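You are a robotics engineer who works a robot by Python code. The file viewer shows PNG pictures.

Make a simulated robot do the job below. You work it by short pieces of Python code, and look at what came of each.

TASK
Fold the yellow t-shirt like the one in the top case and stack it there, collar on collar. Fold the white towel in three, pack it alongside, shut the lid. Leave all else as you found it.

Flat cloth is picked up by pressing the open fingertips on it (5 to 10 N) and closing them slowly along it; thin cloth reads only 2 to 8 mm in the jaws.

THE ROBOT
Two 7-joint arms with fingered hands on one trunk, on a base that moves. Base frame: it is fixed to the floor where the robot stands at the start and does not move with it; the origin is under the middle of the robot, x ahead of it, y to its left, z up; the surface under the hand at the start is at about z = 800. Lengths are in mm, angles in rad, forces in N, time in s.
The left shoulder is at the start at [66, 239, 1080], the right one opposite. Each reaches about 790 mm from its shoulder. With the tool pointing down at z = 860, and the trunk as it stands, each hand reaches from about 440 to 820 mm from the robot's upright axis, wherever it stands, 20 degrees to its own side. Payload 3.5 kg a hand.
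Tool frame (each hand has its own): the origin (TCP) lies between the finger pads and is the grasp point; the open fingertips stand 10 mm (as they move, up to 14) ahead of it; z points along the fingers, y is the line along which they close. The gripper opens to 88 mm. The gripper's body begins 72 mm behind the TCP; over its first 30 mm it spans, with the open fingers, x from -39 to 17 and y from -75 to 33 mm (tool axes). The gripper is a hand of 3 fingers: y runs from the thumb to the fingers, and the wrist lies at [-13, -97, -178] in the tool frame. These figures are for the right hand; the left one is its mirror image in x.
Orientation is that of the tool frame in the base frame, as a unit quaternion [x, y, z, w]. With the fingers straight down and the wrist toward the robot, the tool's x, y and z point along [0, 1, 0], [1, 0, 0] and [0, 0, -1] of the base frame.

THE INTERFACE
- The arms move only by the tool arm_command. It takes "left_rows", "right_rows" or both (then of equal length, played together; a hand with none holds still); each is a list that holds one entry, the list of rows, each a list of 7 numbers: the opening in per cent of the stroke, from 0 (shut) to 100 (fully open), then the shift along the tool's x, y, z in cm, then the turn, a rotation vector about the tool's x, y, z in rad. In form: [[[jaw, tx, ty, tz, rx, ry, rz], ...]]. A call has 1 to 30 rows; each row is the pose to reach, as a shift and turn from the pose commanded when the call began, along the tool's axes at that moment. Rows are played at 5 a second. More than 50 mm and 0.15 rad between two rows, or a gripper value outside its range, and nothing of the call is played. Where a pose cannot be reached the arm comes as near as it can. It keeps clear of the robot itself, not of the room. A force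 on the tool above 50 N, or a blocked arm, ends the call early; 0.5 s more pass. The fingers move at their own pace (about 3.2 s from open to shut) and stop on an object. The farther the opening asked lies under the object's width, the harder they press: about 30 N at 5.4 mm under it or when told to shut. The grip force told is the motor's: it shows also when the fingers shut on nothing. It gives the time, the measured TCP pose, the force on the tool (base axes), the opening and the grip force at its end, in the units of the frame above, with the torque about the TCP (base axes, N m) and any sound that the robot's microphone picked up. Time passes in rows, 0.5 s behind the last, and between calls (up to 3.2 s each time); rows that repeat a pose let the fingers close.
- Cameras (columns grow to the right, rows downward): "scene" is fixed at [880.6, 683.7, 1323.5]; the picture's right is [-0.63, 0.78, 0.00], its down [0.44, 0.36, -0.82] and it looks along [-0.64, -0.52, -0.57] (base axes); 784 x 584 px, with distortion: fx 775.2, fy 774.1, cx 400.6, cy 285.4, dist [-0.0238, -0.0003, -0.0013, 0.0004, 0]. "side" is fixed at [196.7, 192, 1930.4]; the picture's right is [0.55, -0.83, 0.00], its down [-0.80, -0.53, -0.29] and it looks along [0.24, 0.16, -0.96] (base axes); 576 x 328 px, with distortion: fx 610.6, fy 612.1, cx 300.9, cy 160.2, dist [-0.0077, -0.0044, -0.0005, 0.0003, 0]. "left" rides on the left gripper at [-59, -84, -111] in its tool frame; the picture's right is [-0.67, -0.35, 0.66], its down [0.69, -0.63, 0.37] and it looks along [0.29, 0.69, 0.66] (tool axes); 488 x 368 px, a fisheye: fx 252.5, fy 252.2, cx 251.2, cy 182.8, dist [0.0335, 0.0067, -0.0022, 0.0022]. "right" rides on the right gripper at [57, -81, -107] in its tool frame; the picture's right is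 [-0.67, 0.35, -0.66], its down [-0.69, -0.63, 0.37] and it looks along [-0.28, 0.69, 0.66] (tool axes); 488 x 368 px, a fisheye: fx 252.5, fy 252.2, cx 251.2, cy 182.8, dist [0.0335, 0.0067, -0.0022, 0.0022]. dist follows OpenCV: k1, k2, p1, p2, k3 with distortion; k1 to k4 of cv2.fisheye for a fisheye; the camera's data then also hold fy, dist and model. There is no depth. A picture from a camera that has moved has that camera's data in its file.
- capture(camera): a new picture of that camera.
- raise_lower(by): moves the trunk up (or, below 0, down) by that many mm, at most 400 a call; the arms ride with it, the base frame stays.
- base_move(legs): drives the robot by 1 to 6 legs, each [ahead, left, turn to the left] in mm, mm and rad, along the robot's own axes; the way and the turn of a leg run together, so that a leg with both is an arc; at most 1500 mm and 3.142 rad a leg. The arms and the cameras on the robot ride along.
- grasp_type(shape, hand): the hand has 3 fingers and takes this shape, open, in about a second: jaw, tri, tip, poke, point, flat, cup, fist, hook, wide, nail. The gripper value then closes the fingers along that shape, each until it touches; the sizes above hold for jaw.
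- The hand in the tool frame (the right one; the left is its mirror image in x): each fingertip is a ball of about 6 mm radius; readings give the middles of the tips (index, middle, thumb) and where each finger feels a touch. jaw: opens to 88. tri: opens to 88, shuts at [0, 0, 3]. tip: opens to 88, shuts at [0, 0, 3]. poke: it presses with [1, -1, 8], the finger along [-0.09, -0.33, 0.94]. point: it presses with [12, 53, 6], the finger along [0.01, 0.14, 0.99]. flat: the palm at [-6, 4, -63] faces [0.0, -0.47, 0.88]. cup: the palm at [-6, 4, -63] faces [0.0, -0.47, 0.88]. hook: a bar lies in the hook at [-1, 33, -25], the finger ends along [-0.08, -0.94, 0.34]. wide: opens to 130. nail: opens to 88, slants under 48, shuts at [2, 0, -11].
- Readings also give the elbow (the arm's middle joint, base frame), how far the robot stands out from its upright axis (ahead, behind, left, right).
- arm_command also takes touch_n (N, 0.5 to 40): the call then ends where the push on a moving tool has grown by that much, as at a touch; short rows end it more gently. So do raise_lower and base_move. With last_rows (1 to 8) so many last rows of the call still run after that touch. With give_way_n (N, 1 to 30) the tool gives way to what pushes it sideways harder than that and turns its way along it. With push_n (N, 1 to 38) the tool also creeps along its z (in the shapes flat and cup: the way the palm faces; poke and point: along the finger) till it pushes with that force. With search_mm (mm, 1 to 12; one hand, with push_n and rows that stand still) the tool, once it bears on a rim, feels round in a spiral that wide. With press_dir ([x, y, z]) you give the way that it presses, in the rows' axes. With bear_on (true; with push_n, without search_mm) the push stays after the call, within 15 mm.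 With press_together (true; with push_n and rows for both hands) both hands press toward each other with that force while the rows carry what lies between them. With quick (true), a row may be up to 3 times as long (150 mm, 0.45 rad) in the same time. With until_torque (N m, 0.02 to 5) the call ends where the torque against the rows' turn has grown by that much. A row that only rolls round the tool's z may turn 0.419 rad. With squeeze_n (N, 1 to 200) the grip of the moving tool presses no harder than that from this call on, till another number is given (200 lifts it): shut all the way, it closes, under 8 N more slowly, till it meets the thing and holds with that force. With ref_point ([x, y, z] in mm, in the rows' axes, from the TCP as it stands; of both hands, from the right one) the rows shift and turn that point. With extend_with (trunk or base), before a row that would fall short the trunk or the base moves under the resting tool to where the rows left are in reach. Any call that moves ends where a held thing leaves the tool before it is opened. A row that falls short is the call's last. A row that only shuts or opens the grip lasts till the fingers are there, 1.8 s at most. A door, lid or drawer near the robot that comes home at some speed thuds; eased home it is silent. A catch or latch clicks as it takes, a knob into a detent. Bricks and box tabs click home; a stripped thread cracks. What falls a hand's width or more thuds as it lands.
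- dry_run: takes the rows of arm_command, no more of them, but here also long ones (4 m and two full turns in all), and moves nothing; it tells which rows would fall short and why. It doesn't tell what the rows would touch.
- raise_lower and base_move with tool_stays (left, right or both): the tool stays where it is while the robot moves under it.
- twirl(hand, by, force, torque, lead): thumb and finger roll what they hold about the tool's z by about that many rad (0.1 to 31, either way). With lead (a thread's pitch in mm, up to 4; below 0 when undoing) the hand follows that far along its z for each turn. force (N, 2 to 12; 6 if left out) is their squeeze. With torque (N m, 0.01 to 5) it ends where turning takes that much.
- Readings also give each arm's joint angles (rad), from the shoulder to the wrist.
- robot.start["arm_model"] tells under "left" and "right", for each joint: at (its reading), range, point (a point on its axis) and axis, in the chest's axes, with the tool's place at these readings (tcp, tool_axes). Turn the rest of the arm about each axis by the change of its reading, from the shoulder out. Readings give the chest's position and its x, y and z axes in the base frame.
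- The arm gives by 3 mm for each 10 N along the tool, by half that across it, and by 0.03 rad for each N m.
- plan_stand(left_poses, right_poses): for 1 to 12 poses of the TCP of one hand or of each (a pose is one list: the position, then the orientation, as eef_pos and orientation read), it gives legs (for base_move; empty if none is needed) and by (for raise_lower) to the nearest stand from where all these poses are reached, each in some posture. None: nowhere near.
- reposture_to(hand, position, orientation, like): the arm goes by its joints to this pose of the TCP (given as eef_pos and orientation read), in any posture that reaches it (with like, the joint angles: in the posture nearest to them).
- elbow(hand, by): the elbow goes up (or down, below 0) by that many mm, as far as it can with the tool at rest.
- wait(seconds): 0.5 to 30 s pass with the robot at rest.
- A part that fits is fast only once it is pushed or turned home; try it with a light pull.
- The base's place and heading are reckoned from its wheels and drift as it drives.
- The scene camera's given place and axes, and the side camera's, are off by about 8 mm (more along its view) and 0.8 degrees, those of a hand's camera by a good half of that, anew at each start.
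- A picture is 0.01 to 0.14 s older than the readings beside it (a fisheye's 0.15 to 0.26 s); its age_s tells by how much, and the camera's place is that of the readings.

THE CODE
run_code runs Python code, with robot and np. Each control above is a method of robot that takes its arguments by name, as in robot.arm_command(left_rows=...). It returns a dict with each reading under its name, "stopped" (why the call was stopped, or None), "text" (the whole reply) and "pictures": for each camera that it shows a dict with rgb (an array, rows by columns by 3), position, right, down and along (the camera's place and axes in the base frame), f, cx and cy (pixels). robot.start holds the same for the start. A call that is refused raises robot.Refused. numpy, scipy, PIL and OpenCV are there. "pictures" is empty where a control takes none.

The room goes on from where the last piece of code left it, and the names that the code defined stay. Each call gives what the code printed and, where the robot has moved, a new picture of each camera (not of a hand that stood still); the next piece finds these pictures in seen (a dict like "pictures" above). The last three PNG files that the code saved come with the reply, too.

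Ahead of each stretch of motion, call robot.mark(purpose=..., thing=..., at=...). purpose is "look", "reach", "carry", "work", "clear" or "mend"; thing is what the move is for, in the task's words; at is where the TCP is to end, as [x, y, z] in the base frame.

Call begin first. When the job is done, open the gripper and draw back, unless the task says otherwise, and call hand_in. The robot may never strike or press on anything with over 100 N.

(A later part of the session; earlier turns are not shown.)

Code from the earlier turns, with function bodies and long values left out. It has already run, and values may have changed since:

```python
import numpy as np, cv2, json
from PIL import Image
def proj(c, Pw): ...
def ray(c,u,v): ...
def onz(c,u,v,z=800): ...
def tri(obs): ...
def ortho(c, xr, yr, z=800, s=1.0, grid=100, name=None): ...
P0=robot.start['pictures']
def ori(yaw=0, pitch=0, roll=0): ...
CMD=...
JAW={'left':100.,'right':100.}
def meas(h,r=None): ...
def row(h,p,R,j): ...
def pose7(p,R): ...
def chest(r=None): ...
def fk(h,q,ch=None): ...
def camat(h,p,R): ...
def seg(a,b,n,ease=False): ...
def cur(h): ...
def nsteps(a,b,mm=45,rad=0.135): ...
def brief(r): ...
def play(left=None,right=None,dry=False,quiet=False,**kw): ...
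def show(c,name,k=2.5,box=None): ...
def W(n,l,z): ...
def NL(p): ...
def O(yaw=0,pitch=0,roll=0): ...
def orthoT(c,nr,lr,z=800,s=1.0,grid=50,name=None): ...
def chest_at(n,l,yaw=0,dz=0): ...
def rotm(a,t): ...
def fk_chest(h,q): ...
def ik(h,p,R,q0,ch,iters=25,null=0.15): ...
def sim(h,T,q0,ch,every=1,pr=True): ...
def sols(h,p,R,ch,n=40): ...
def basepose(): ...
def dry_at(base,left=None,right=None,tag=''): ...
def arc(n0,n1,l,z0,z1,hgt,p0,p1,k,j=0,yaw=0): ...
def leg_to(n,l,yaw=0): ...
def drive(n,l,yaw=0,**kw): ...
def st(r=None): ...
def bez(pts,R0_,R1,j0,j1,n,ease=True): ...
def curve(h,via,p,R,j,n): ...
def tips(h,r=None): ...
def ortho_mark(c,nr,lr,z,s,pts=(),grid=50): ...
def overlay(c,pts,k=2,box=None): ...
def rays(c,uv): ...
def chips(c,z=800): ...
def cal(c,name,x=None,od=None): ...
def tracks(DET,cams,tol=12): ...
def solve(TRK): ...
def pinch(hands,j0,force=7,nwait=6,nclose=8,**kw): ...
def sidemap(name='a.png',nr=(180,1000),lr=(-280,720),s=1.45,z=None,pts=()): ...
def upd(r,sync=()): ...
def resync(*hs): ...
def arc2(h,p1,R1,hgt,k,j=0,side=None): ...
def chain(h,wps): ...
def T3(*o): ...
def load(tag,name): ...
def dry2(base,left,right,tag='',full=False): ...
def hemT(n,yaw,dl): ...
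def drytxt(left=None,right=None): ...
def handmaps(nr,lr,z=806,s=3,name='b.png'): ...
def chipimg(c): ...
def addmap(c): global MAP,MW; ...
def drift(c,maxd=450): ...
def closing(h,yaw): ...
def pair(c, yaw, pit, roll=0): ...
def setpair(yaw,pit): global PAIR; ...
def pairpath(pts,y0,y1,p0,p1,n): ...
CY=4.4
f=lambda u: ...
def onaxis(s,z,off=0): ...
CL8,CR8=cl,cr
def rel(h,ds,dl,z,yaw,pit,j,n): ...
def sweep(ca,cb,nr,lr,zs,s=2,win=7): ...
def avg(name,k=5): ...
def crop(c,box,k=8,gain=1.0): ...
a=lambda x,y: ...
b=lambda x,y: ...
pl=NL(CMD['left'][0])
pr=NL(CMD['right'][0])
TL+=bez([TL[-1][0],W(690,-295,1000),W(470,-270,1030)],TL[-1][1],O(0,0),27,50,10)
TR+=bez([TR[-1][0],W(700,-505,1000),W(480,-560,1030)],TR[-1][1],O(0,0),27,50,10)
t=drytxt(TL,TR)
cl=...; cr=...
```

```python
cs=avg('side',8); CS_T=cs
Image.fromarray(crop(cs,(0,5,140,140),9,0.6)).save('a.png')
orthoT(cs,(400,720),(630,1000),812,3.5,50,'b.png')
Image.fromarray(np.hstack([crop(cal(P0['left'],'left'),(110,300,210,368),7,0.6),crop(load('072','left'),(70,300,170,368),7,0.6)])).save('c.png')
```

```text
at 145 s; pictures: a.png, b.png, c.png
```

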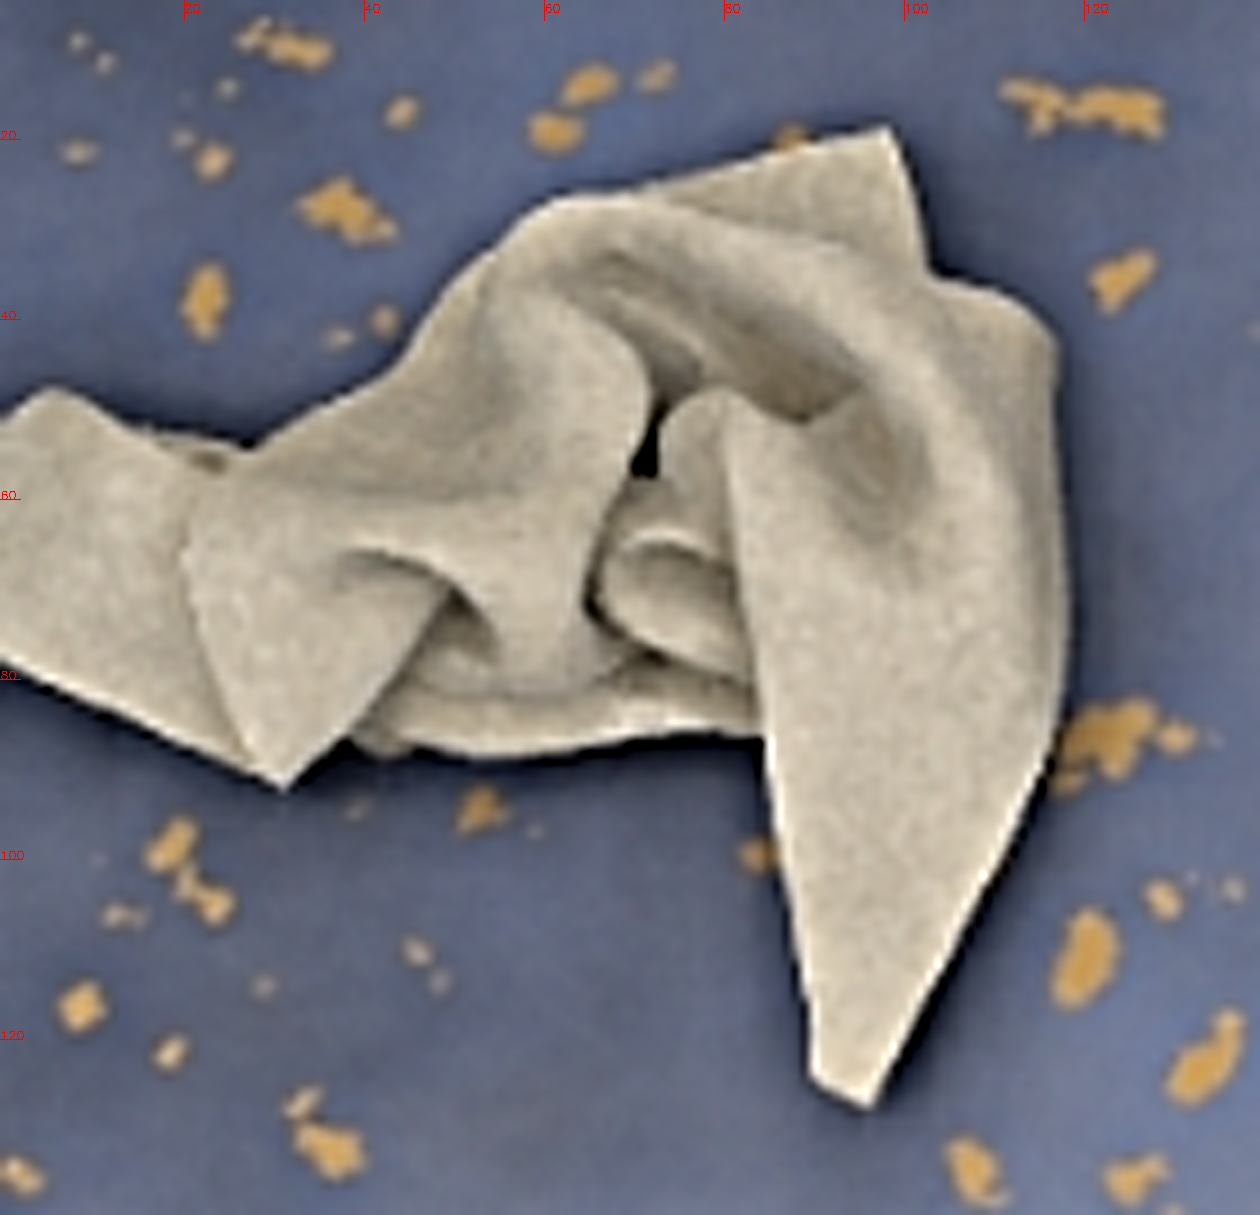

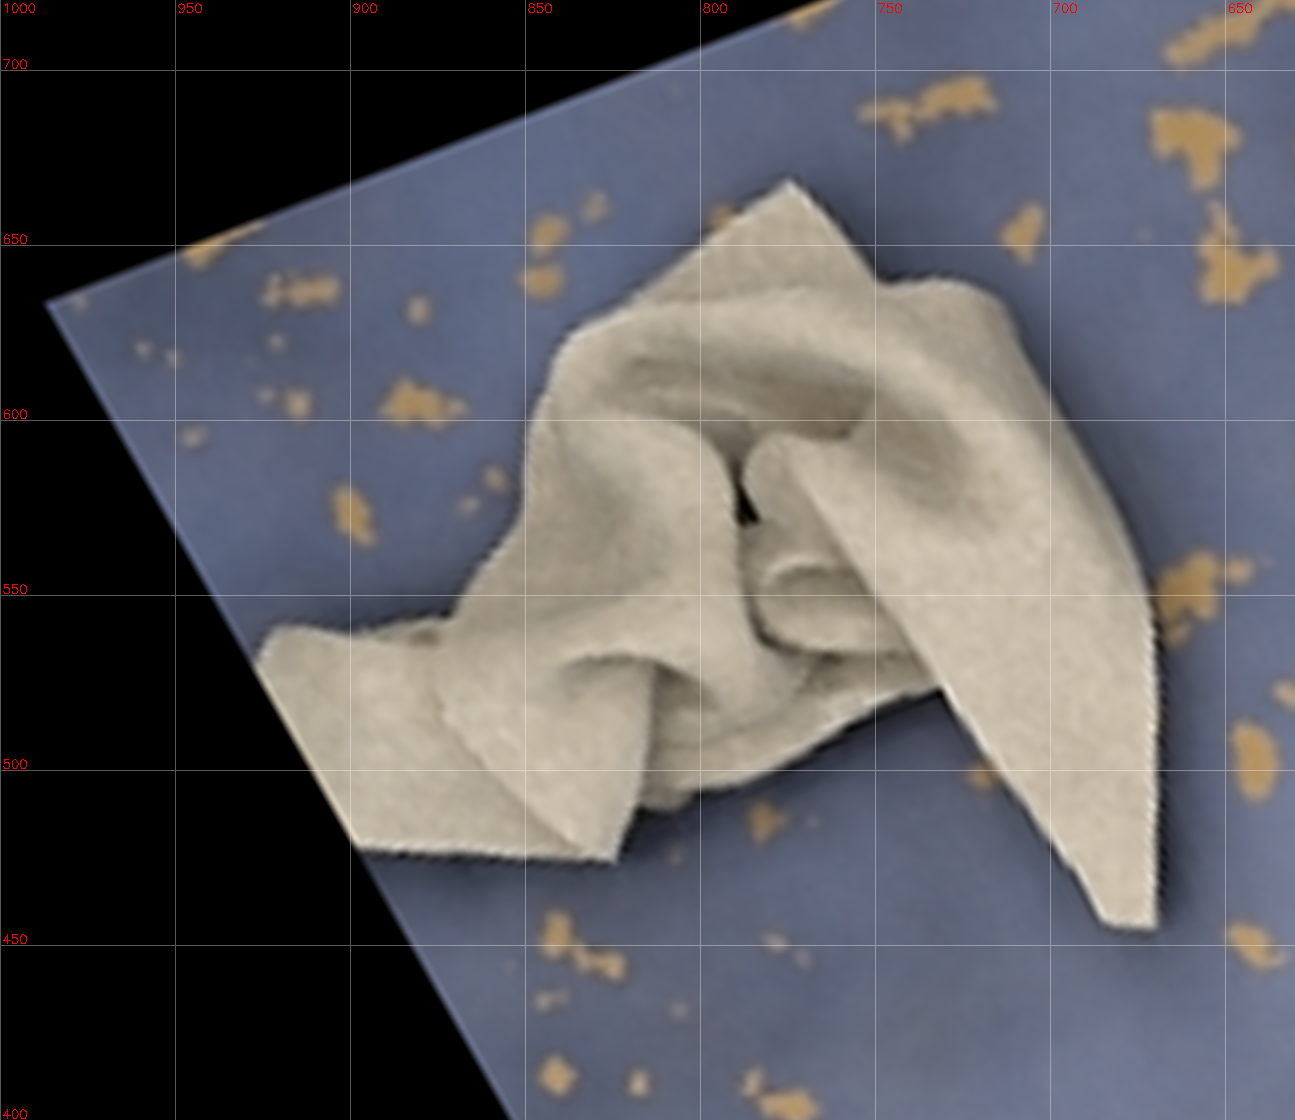

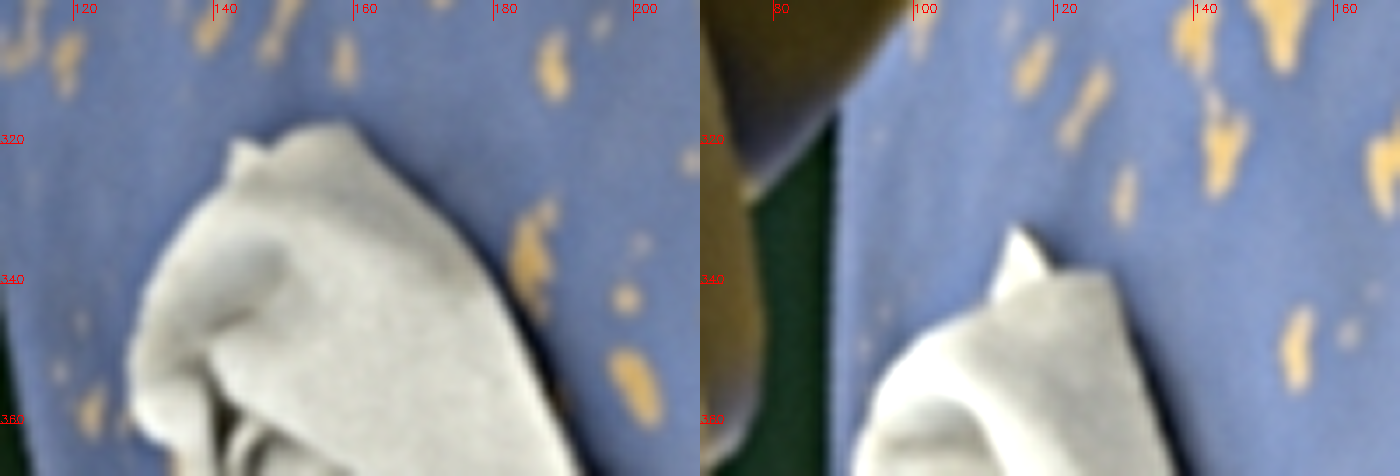

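```python
robot.mark(purpose='reach',thing='white towel: corners',at=W(470,680,815).tolist())
r=drive(-40,790,0); st()
cl,cr=avg('left',4),avg('right',4); print(drift(cl,700),drift(cr,700))
show(cl,'a.png',4,(200,40,488,368)); show(cr,'b.png',4,(0,40,288,368))
```

```text
base [-23. 766.   0.] -1.4 stopped stopped in leg 1: the robot was blocked (the scanner: something stands in an arm's way); the commanded pose is now the measured one
t 155.3 stopped stopped in leg 1: the robot was blocked (the scanner: something stands in an arm's way); the commanded pose is now the measured one
  left NL [ 439.5  914.1 1029.7] cmd [ 441.8  912.9 1030. ] F [0.5, -0.7, -1.3] open 43.2 grip 0.1 q [1.86, 1.35, -1.13, 2.31, 1.93, -1.8, 1.94] elb [ 275. 1212. 1183.]
  right NL [ 430.5  624.7 1029.8] cmd [ 432.4  622.8 1030. ] F [-1.1, -1.7, -1.1] open 42.2 grip 0.1 q [2.32, 1.27, -1.64, 2.3, -2.2, 1.59, -2.02] elb [ 249.  347. 1256.]
{'score': 0.9, 'true_minus_told_n': np.float64(-18.0), 'l': np.float64(8.0), 'npx': 25012} {'score': 0.82, 'true_minus_told_n': np.float64(-16.0), 'l': np.float64(6.0), 'npx': 45824}
at 155 s; pictures: scene, right, left, side, a.png, b.png
```

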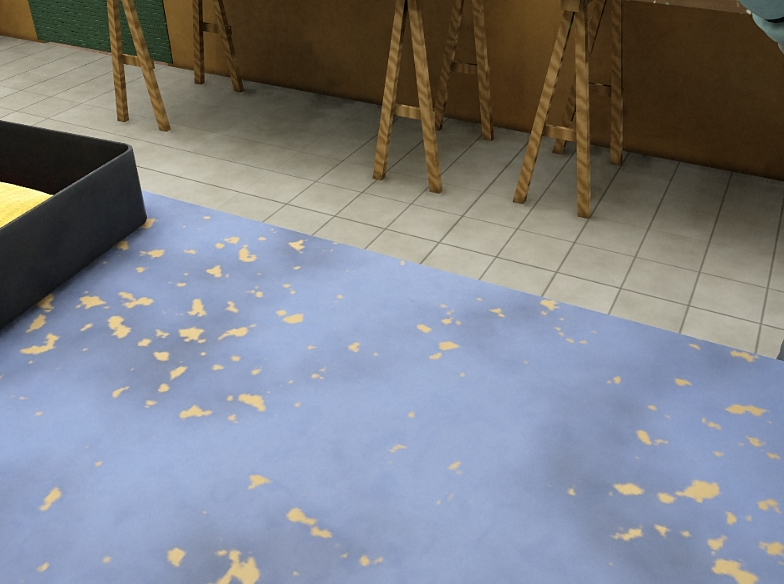

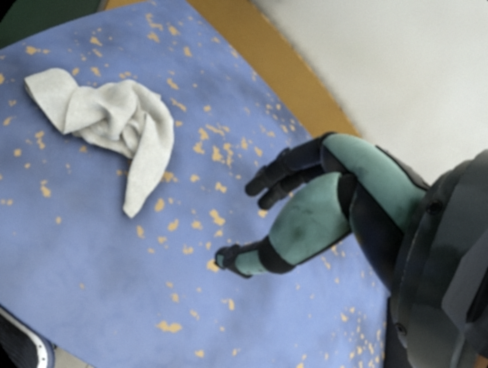

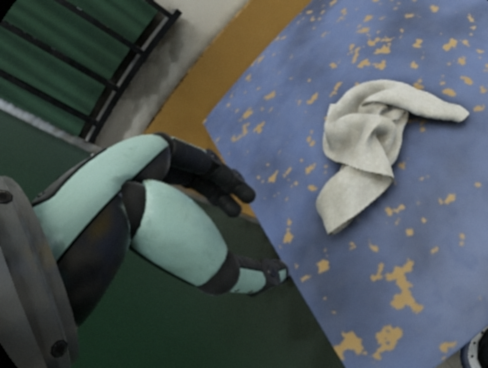

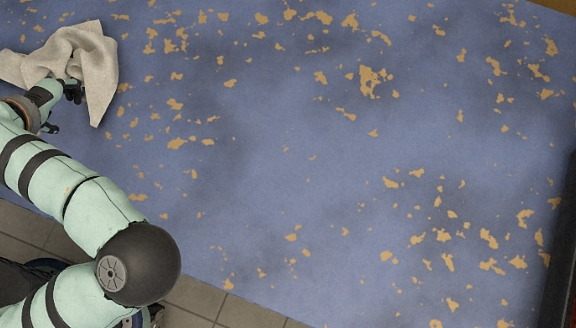

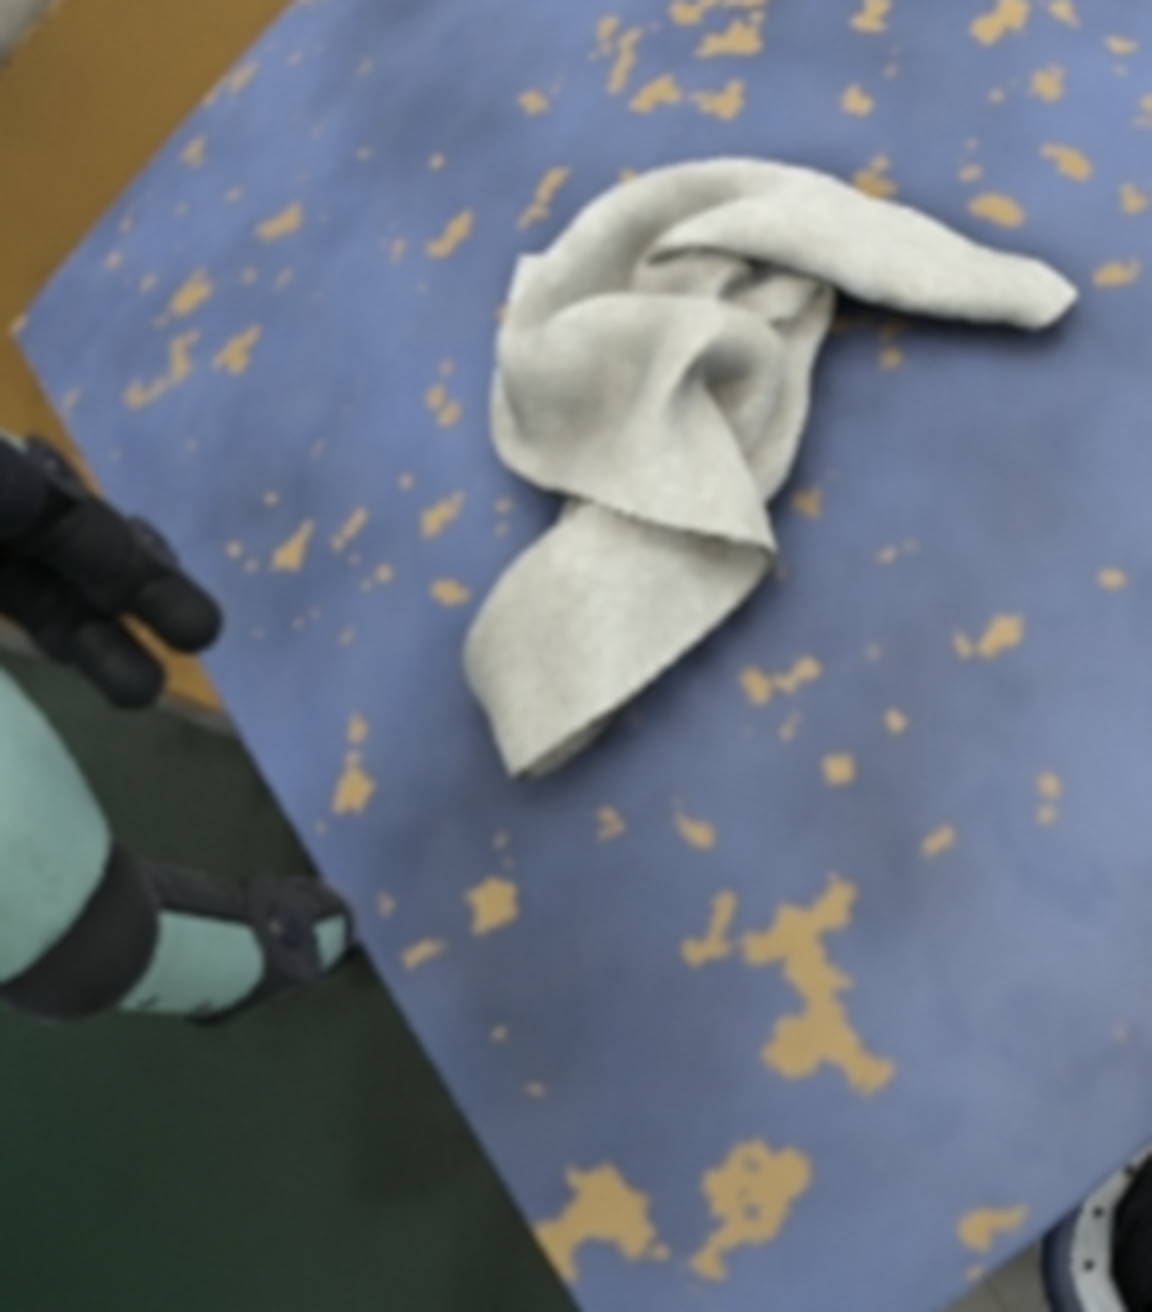

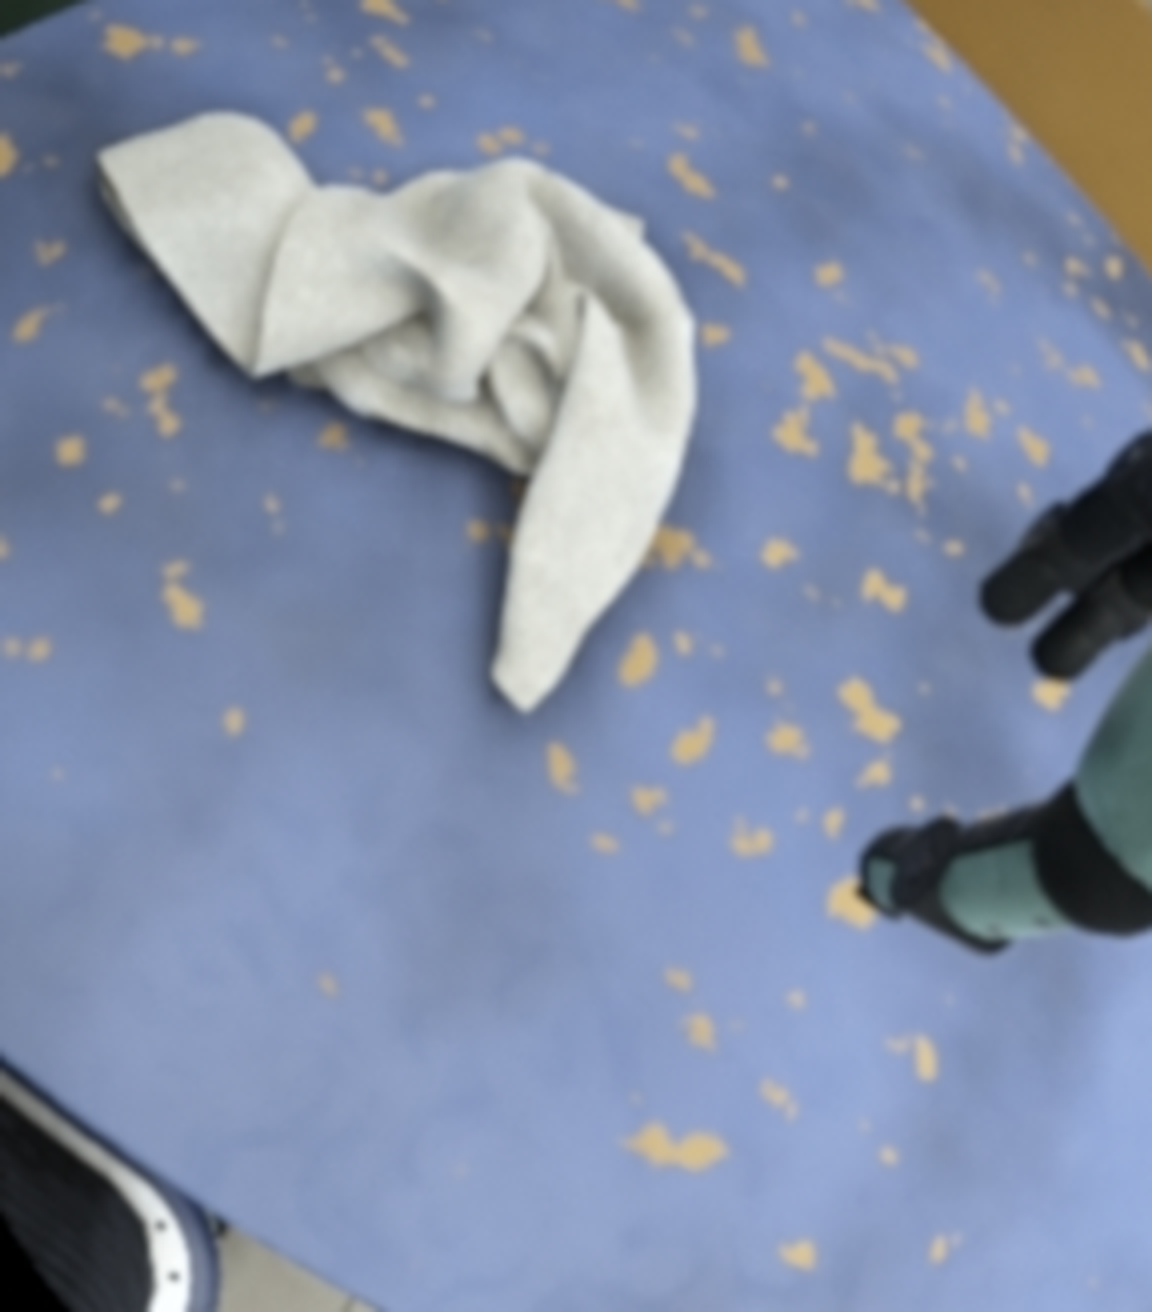

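```python
CL11,CR11=cl,cr
c64=load('064','left'); print('screen foot',[NL(onz(c64,f(u),f(v),0)).round().tolist() for u,v in[(440,655),(470,790),(497,868)]])
print('table left end',[NL(onz(cl,u,v,801)).round().tolist() for u,v in[(204,123),(260,222),(345,366)]])
a=lambda x,y:(200+x/4-.4,40+y/4-.4); b=lambda x,y:(x/4-.4,40+y/4-.4)
print('C2',T3((cl,*a(1078,295)),(cr,*b(526,714))),'C2b',T3((cl,*a(1038,328)),(cr,*b(492,680))))
print('C1',T3((cl,*a(521,255)),(cr,*b(640,218))),NL(onz(cl,*a(521,255),804)).round(),NL(onz(cr,*b(640,218),804)).round())
print('C4',T3((cl,*a(778,552)),(cr,*b(255,376))),'left tip',T3((cl,*a(513,775)),(cr,*b(98,155))))
print('top',T3((cl,*a(650,255)),(cr,*b(585,290))))
def hmap(ca,cb,nr,lr,zs,s=4,step=15,name='a.png',win=6,thr=0.6):
    Z,Q,im=sweep(ca,cb,nr,lr,zs,s,win); im=im.copy()
    for n in range(nr[0]+10,nr[1],step):
        for l in range(lr[0]+10,lr[1],step):
            i,j=int((nr[1]-n)*s),int((lr[1]-l)*s)
            if Q[i,j]>thr: cv2.putText(im,str(Z[i,j]-800),(j-10,i+4),0,0.45,(0,0,255),1)
    for n in range((nr[0]//50+1)*50,nr[1],50): cv2.putText(im,str(n),(0,int((nr[1]-n)*s)),0,0.5,(255,0,0),1)
    for l in range((lr[0]//50+1)*50,lr[1],50): cv2.putText(im,str(l),(int((lr[1]-l)*s),12),0,0.5,(255,0,0),1)
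    Image.fromarray(im).save(name)
hmap(cl,cr,(440,720),(640,950),list(range(800,890,3)),4,15,'a.png',8,0.7)
Image.fromarray(crop(cr,(90,70,190,230),8,0.8)).save('b.png')
```

```text
screen foot [[1003.0, 1477.0, 0.0], [608.0, 1482.0, 0.0], [401.0, 1461.0, 0.0]]
table left end [[1057.0, 999.0, 801.0], [628.0, 1010.0, 801.0], [351.0, 1016.0, 801.0]]
C2 (array([471., 665., 814.]), array([0.1, 0.1])) C2b (array([477., 680., 807.]), array([1.3, 1.3]))
C1 (array([681., 767., 817.]), array([0.6, 0.6])) [696. 763. 804.] [694. 770. 804.]
C4 (array([489., 807., 832.]), array([0.6, 0.6])) left tip (array([510., 923., 819.]), array([0.1, 0.1]))
top (array([597., 750., 850.]), array([0.2, 0.2]))
at 155 s; pictures: a.png, b.png
```

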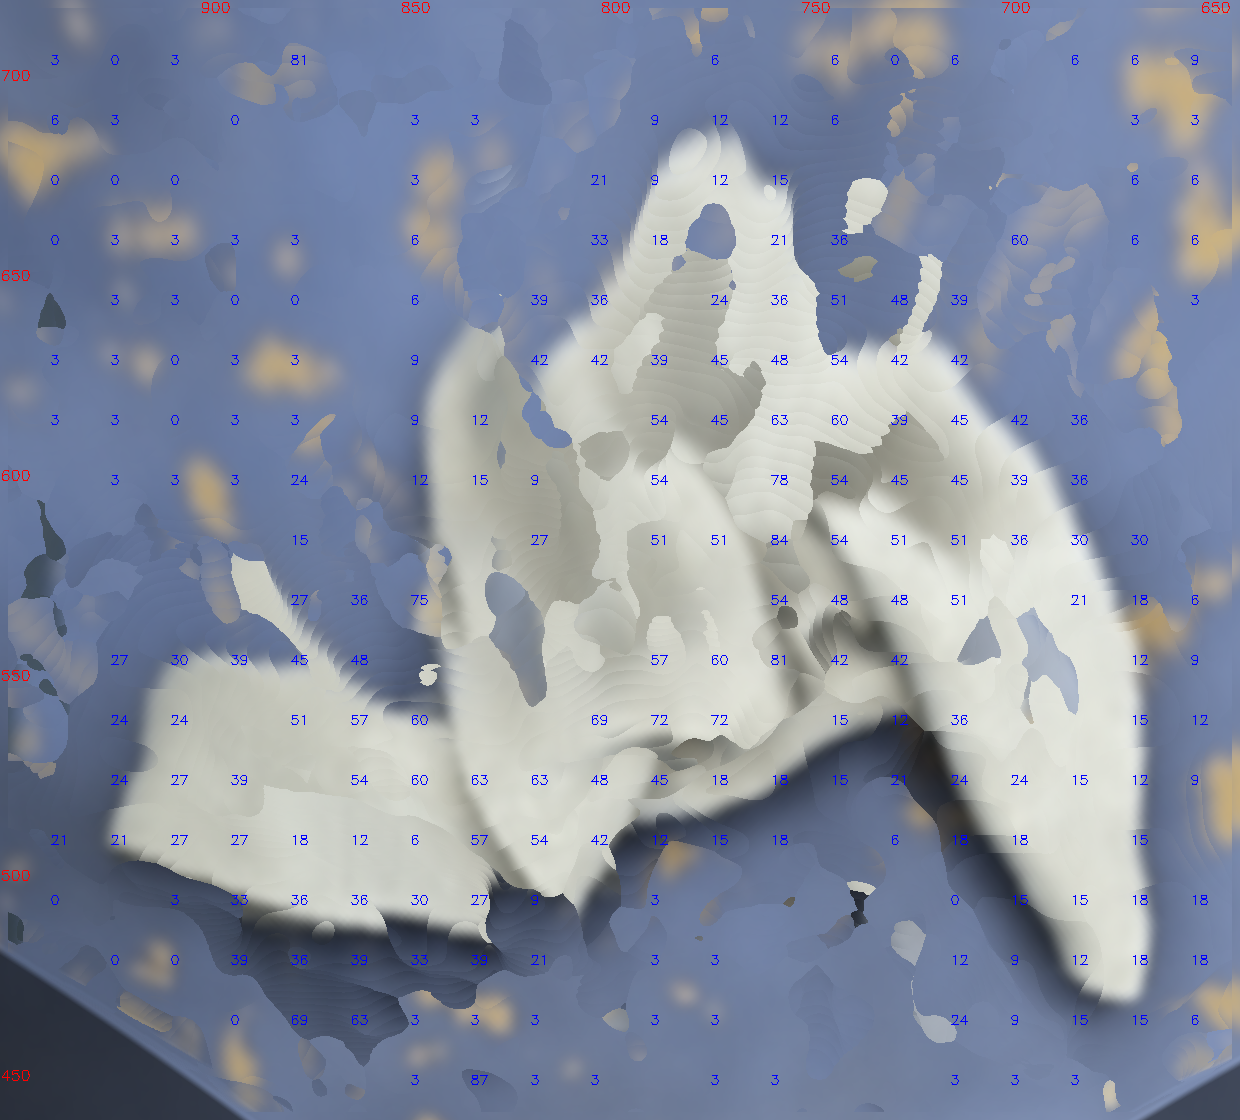

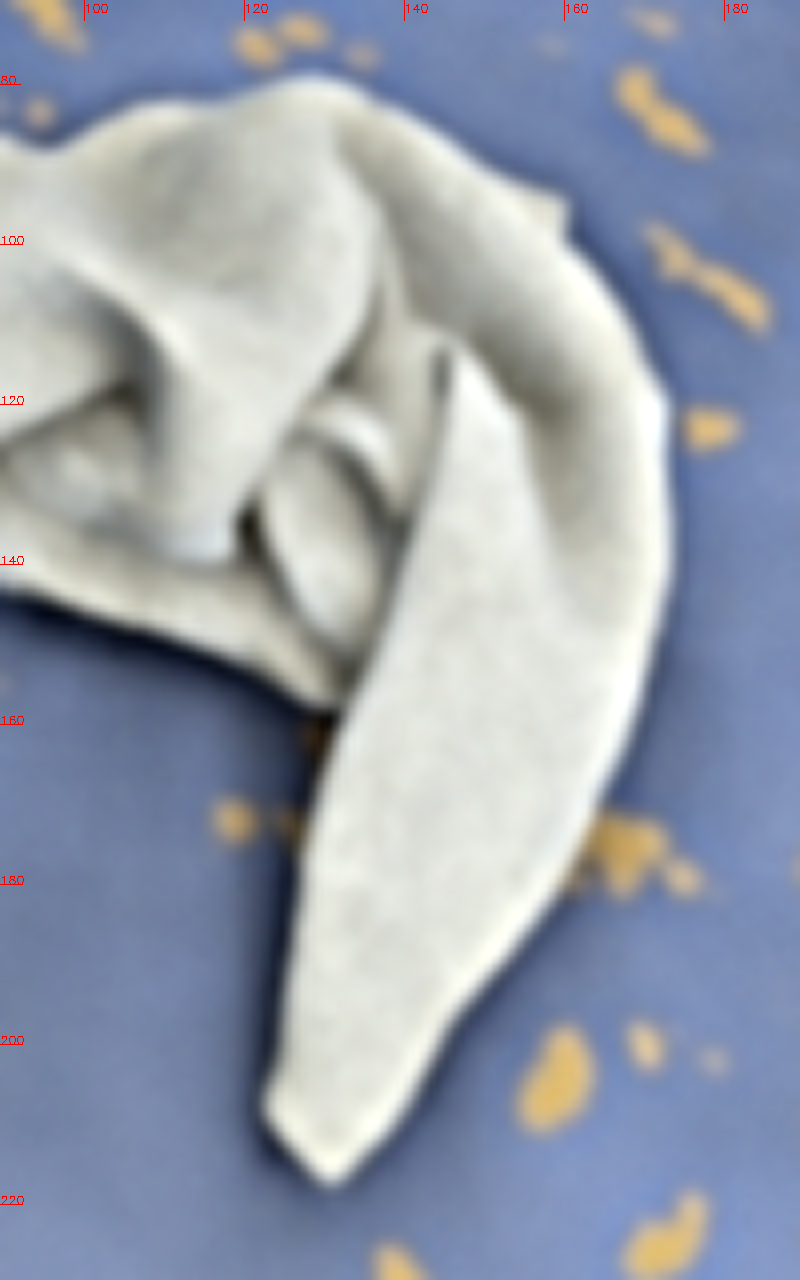

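```python
resync()
for yl in(-10,-20,-30):
    TL=curve('left',[W(600,800,1000),W(676,770,920)],W(676,769,845),O(yl,-1),37,12); TR=curve('right',[W(480,670,950)],W(486,676,845),O(17,4),39,9)
    print(yl,drytxt(TL+[(W(677,768,806),O(yl,-1),37)],TR+[TR[-1]]*3+[(W(486,676,807),O(17,4),39)]))
```

```text
-10 every row is in reach
-20 every row is in reach
-30 every row is in reach
at 155 s; pictures: scene, side
```

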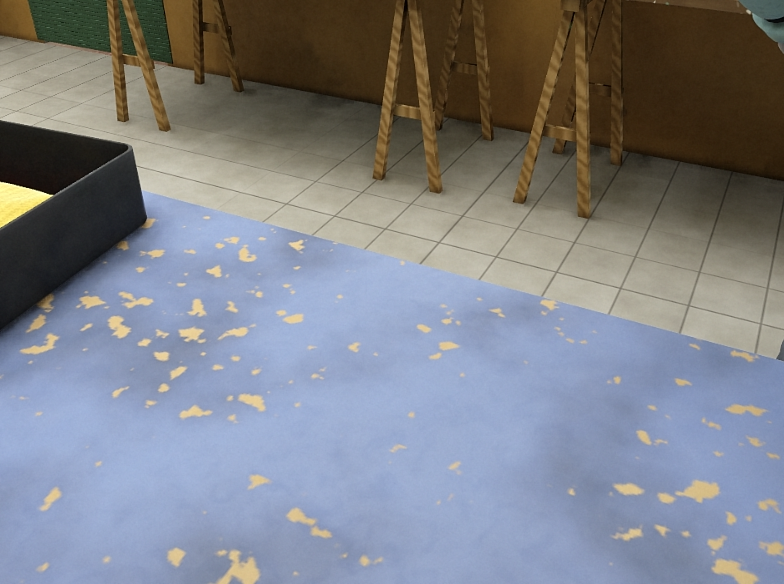

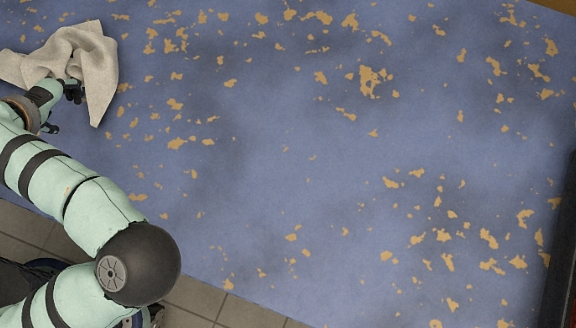

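```python
TL=curve('left',[W(600,800,1000),W(678,770,920)],W(678,769,860),O(-15,-1),37,12); TR=curve('right',[W(480,670,950)],W(486,676,850),O(17,4),39,9)
t=drytxt(TL,TR); print(t)
if 'short' not in t:
    r=play(TL,TR,quiet=True); st()
    cl,cr=handmaps((440,740),(630,870),812,3,'a.png'); show(cl,'b.png'); show(cr,'c.png')
```

```text
every row is in reach
t 158.8 stopped None
  left NL [679.7 769.2 860.7] cmd [678. 769. 860.] F [0.6, 0.2, -0.8] open 32.0 grip 0.0 q [1.62, 0.47, -1.16, 1.0, 1.36, -1.26, 1.07] elb [ 383. 1008. 1049.]
  right NL [487.9 674.2 849.2] cmd [486. 676. 850.] F [0.6, -0.6, -0.8] open 34.6 grip 0.0 q [1.85, 1.0, -1.76, 2.14, -2.72, 1.16, -1.88] elb [ 327.  378. 1147.]
at 159 s; pictures: scene, right, left, side, a.png, b.png, c.png
```

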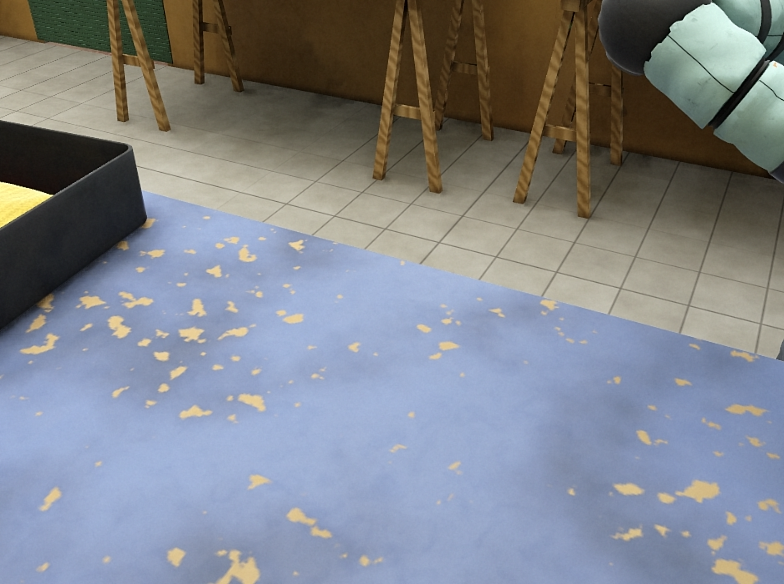

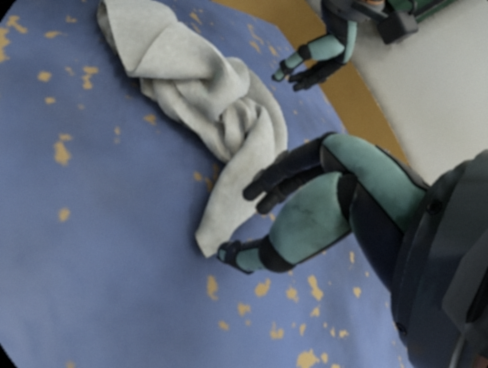

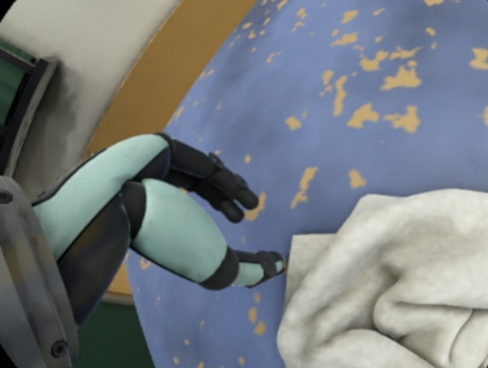

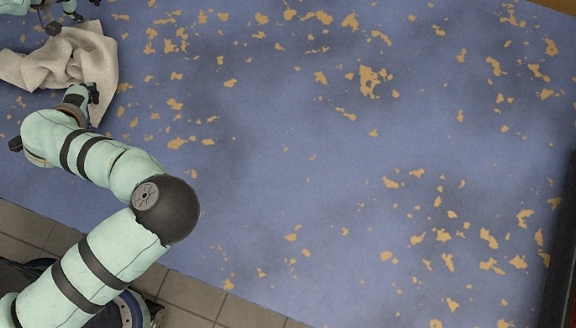

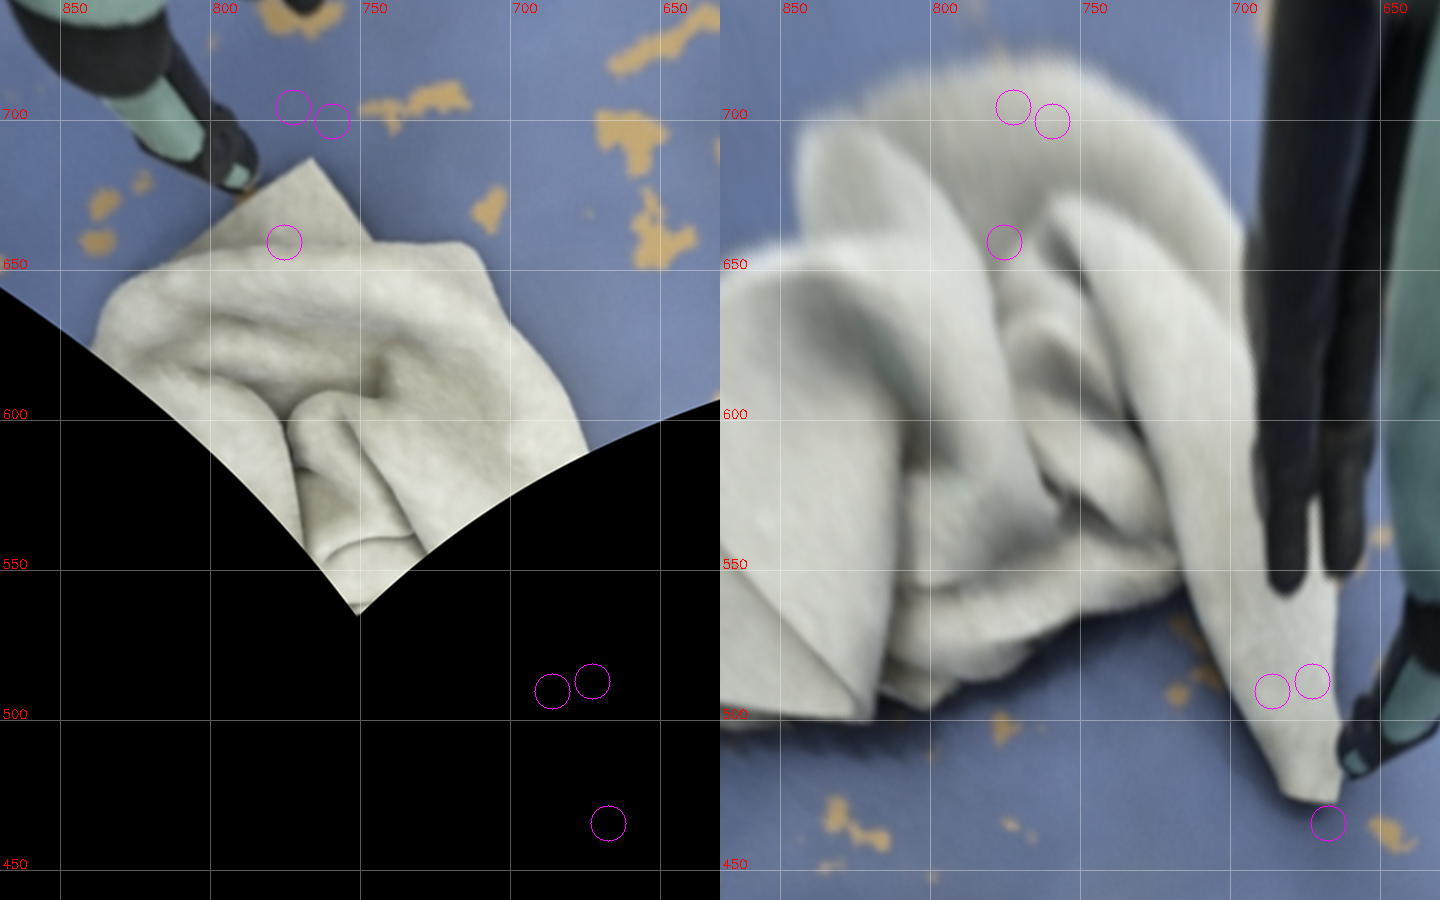

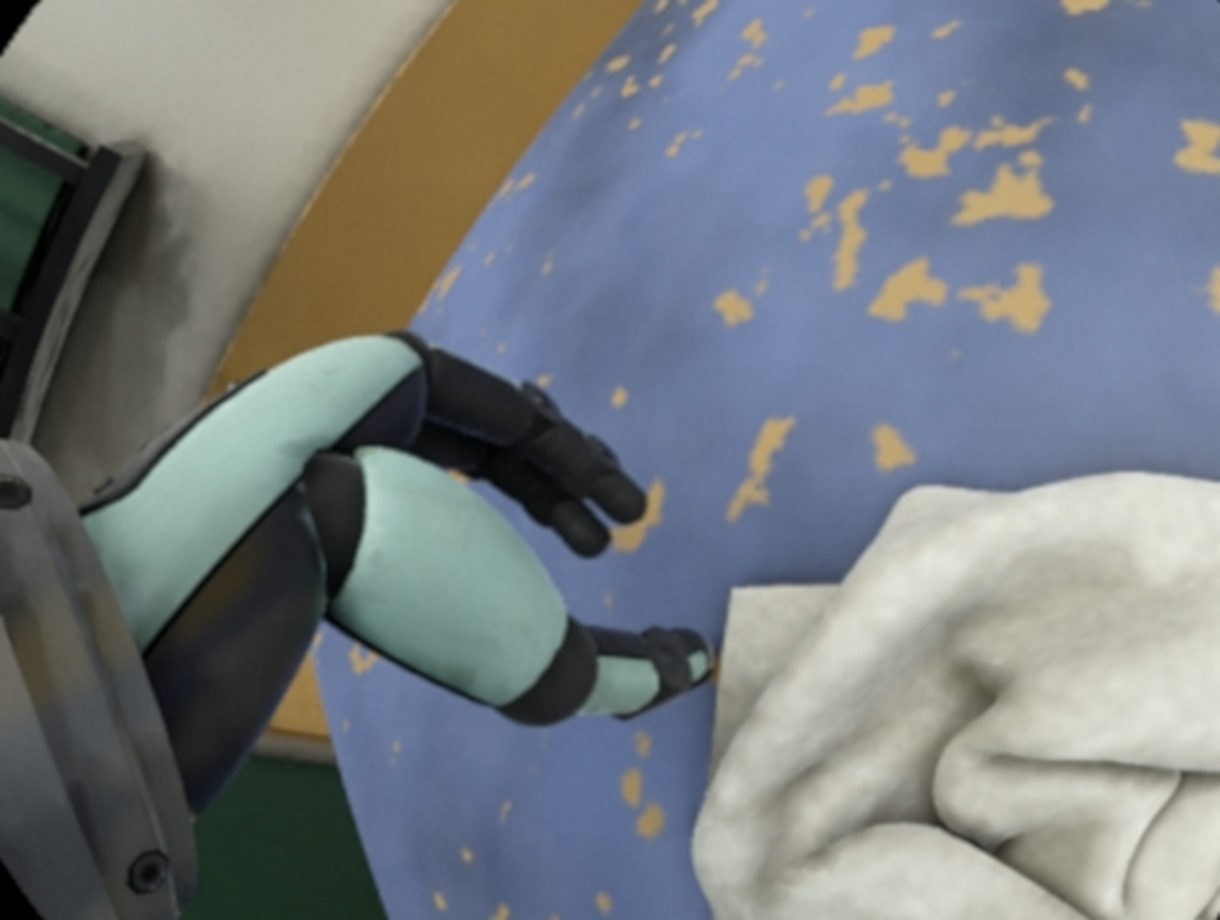

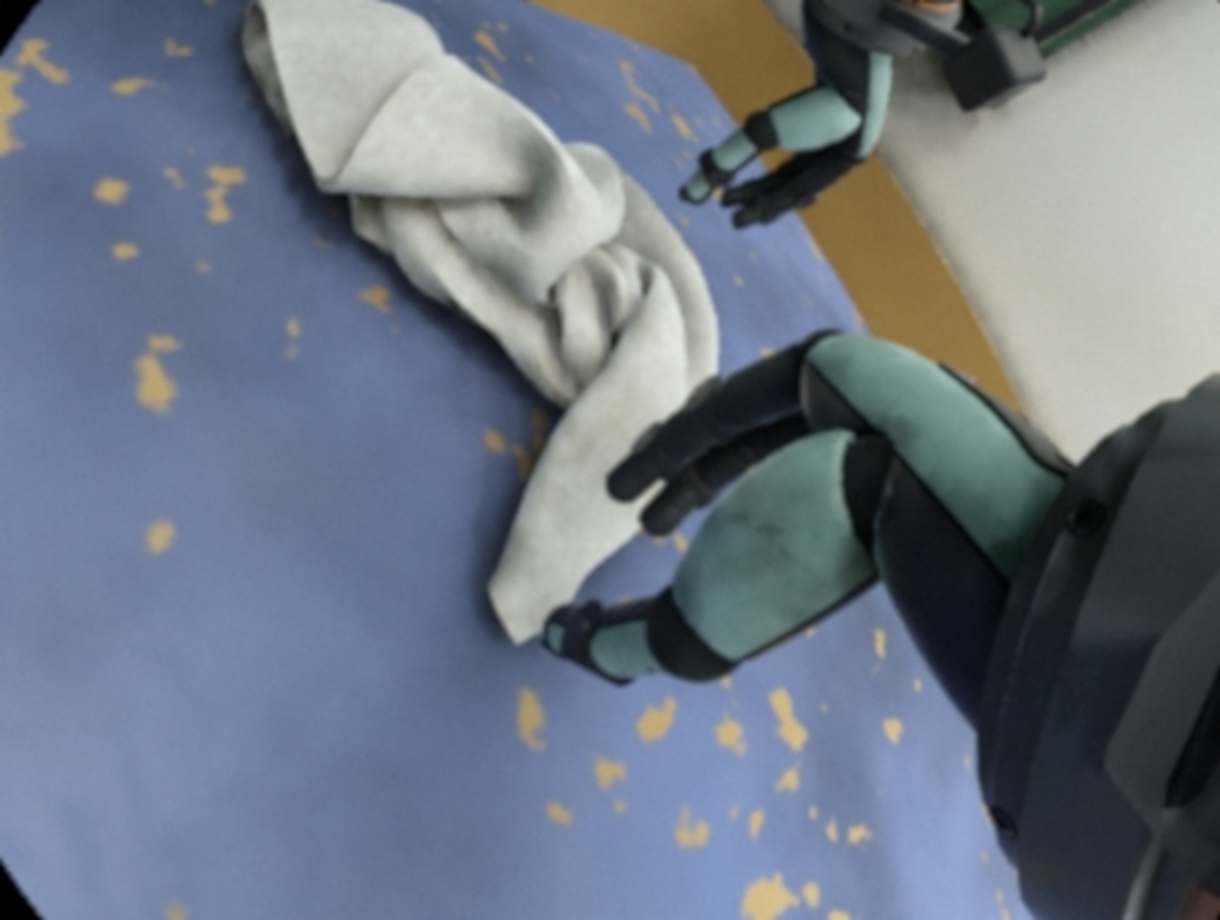

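```python
resync()
TL=curve('left',[],W(680,768,815),O(-15,-2),37,4); TR=curve('right',[],W(486,676,816),O(17,5),39,4)
r=play(TL,TR,quiet=True); st()
def pinch2(hands,force=7,nwait=4,nclose=7):
    T={h:[cur(h)]*nwait+[(CMD[h][0],CMD[h][1],JAW[h]*(1-i/nclose)) for i in range(1,nclose+1)]+[(CMD[h][0],CMD[h][1],0)]*2 for h in hands}
    r=play(**T,quiet=True,push_n=force); st(); return r
r=pinch2(['left','right'],8)
cl,cr=avg('left',1),avg('right',1); show(cl,'b.png'); show(cr,'c.png')
```

```text
t 160.1 stopped None
  left NL [680.  767.5 815.1] cmd [680. 768. 815.] F [0.1, 0.4, 0.2] open 32.0 grip 0.0 q [1.56, 0.41, -1.18, 0.92, 1.31, -1.18, 1.02] elb [ 379.  995. 1026.]
  right NL [485.5 676.2 815.8] cmd [486. 676. 816.] F [0.4, 0.0, 0.0] open 34.6 grip 0.2 q [1.77, 0.96, -1.78, 2.12, -2.86, 1.17, -1.81] elb [ 333.  382. 1122.]
t 161.4 stopped None
  left NL [678.9 767.2 810.9] cmd [678.9 767.2 810.9] F [2.6, 1.0, 6.6] open 33.8 grip 0.2 q [1.55, 0.4, -1.18, 0.9, 1.3, -1.16, 1.01] elb [ 378.  992. 1023.]
  right NL [486.2 676.3 812.6] cmd [486.2 676.3 812.6] F [-2.8, -0.7, 8.5] open 33.6 grip 0.1 q [1.76, 0.96, -1.78, 2.11, -2.87, 1.15, -1.81] elb [ 334.  382. 1118.]
   left_mean force [1.46, 0.82, 4.31]
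   left_touch [[-8.5, 23.8, 10.3], None, None]
   right_mean force [-0.89, -0.71, 4.64]
   right_touch [None, None, [3.3, -27.0, 9.9]]
at 161 s; pictures: scene, right, left, side, b.png, c.png
```

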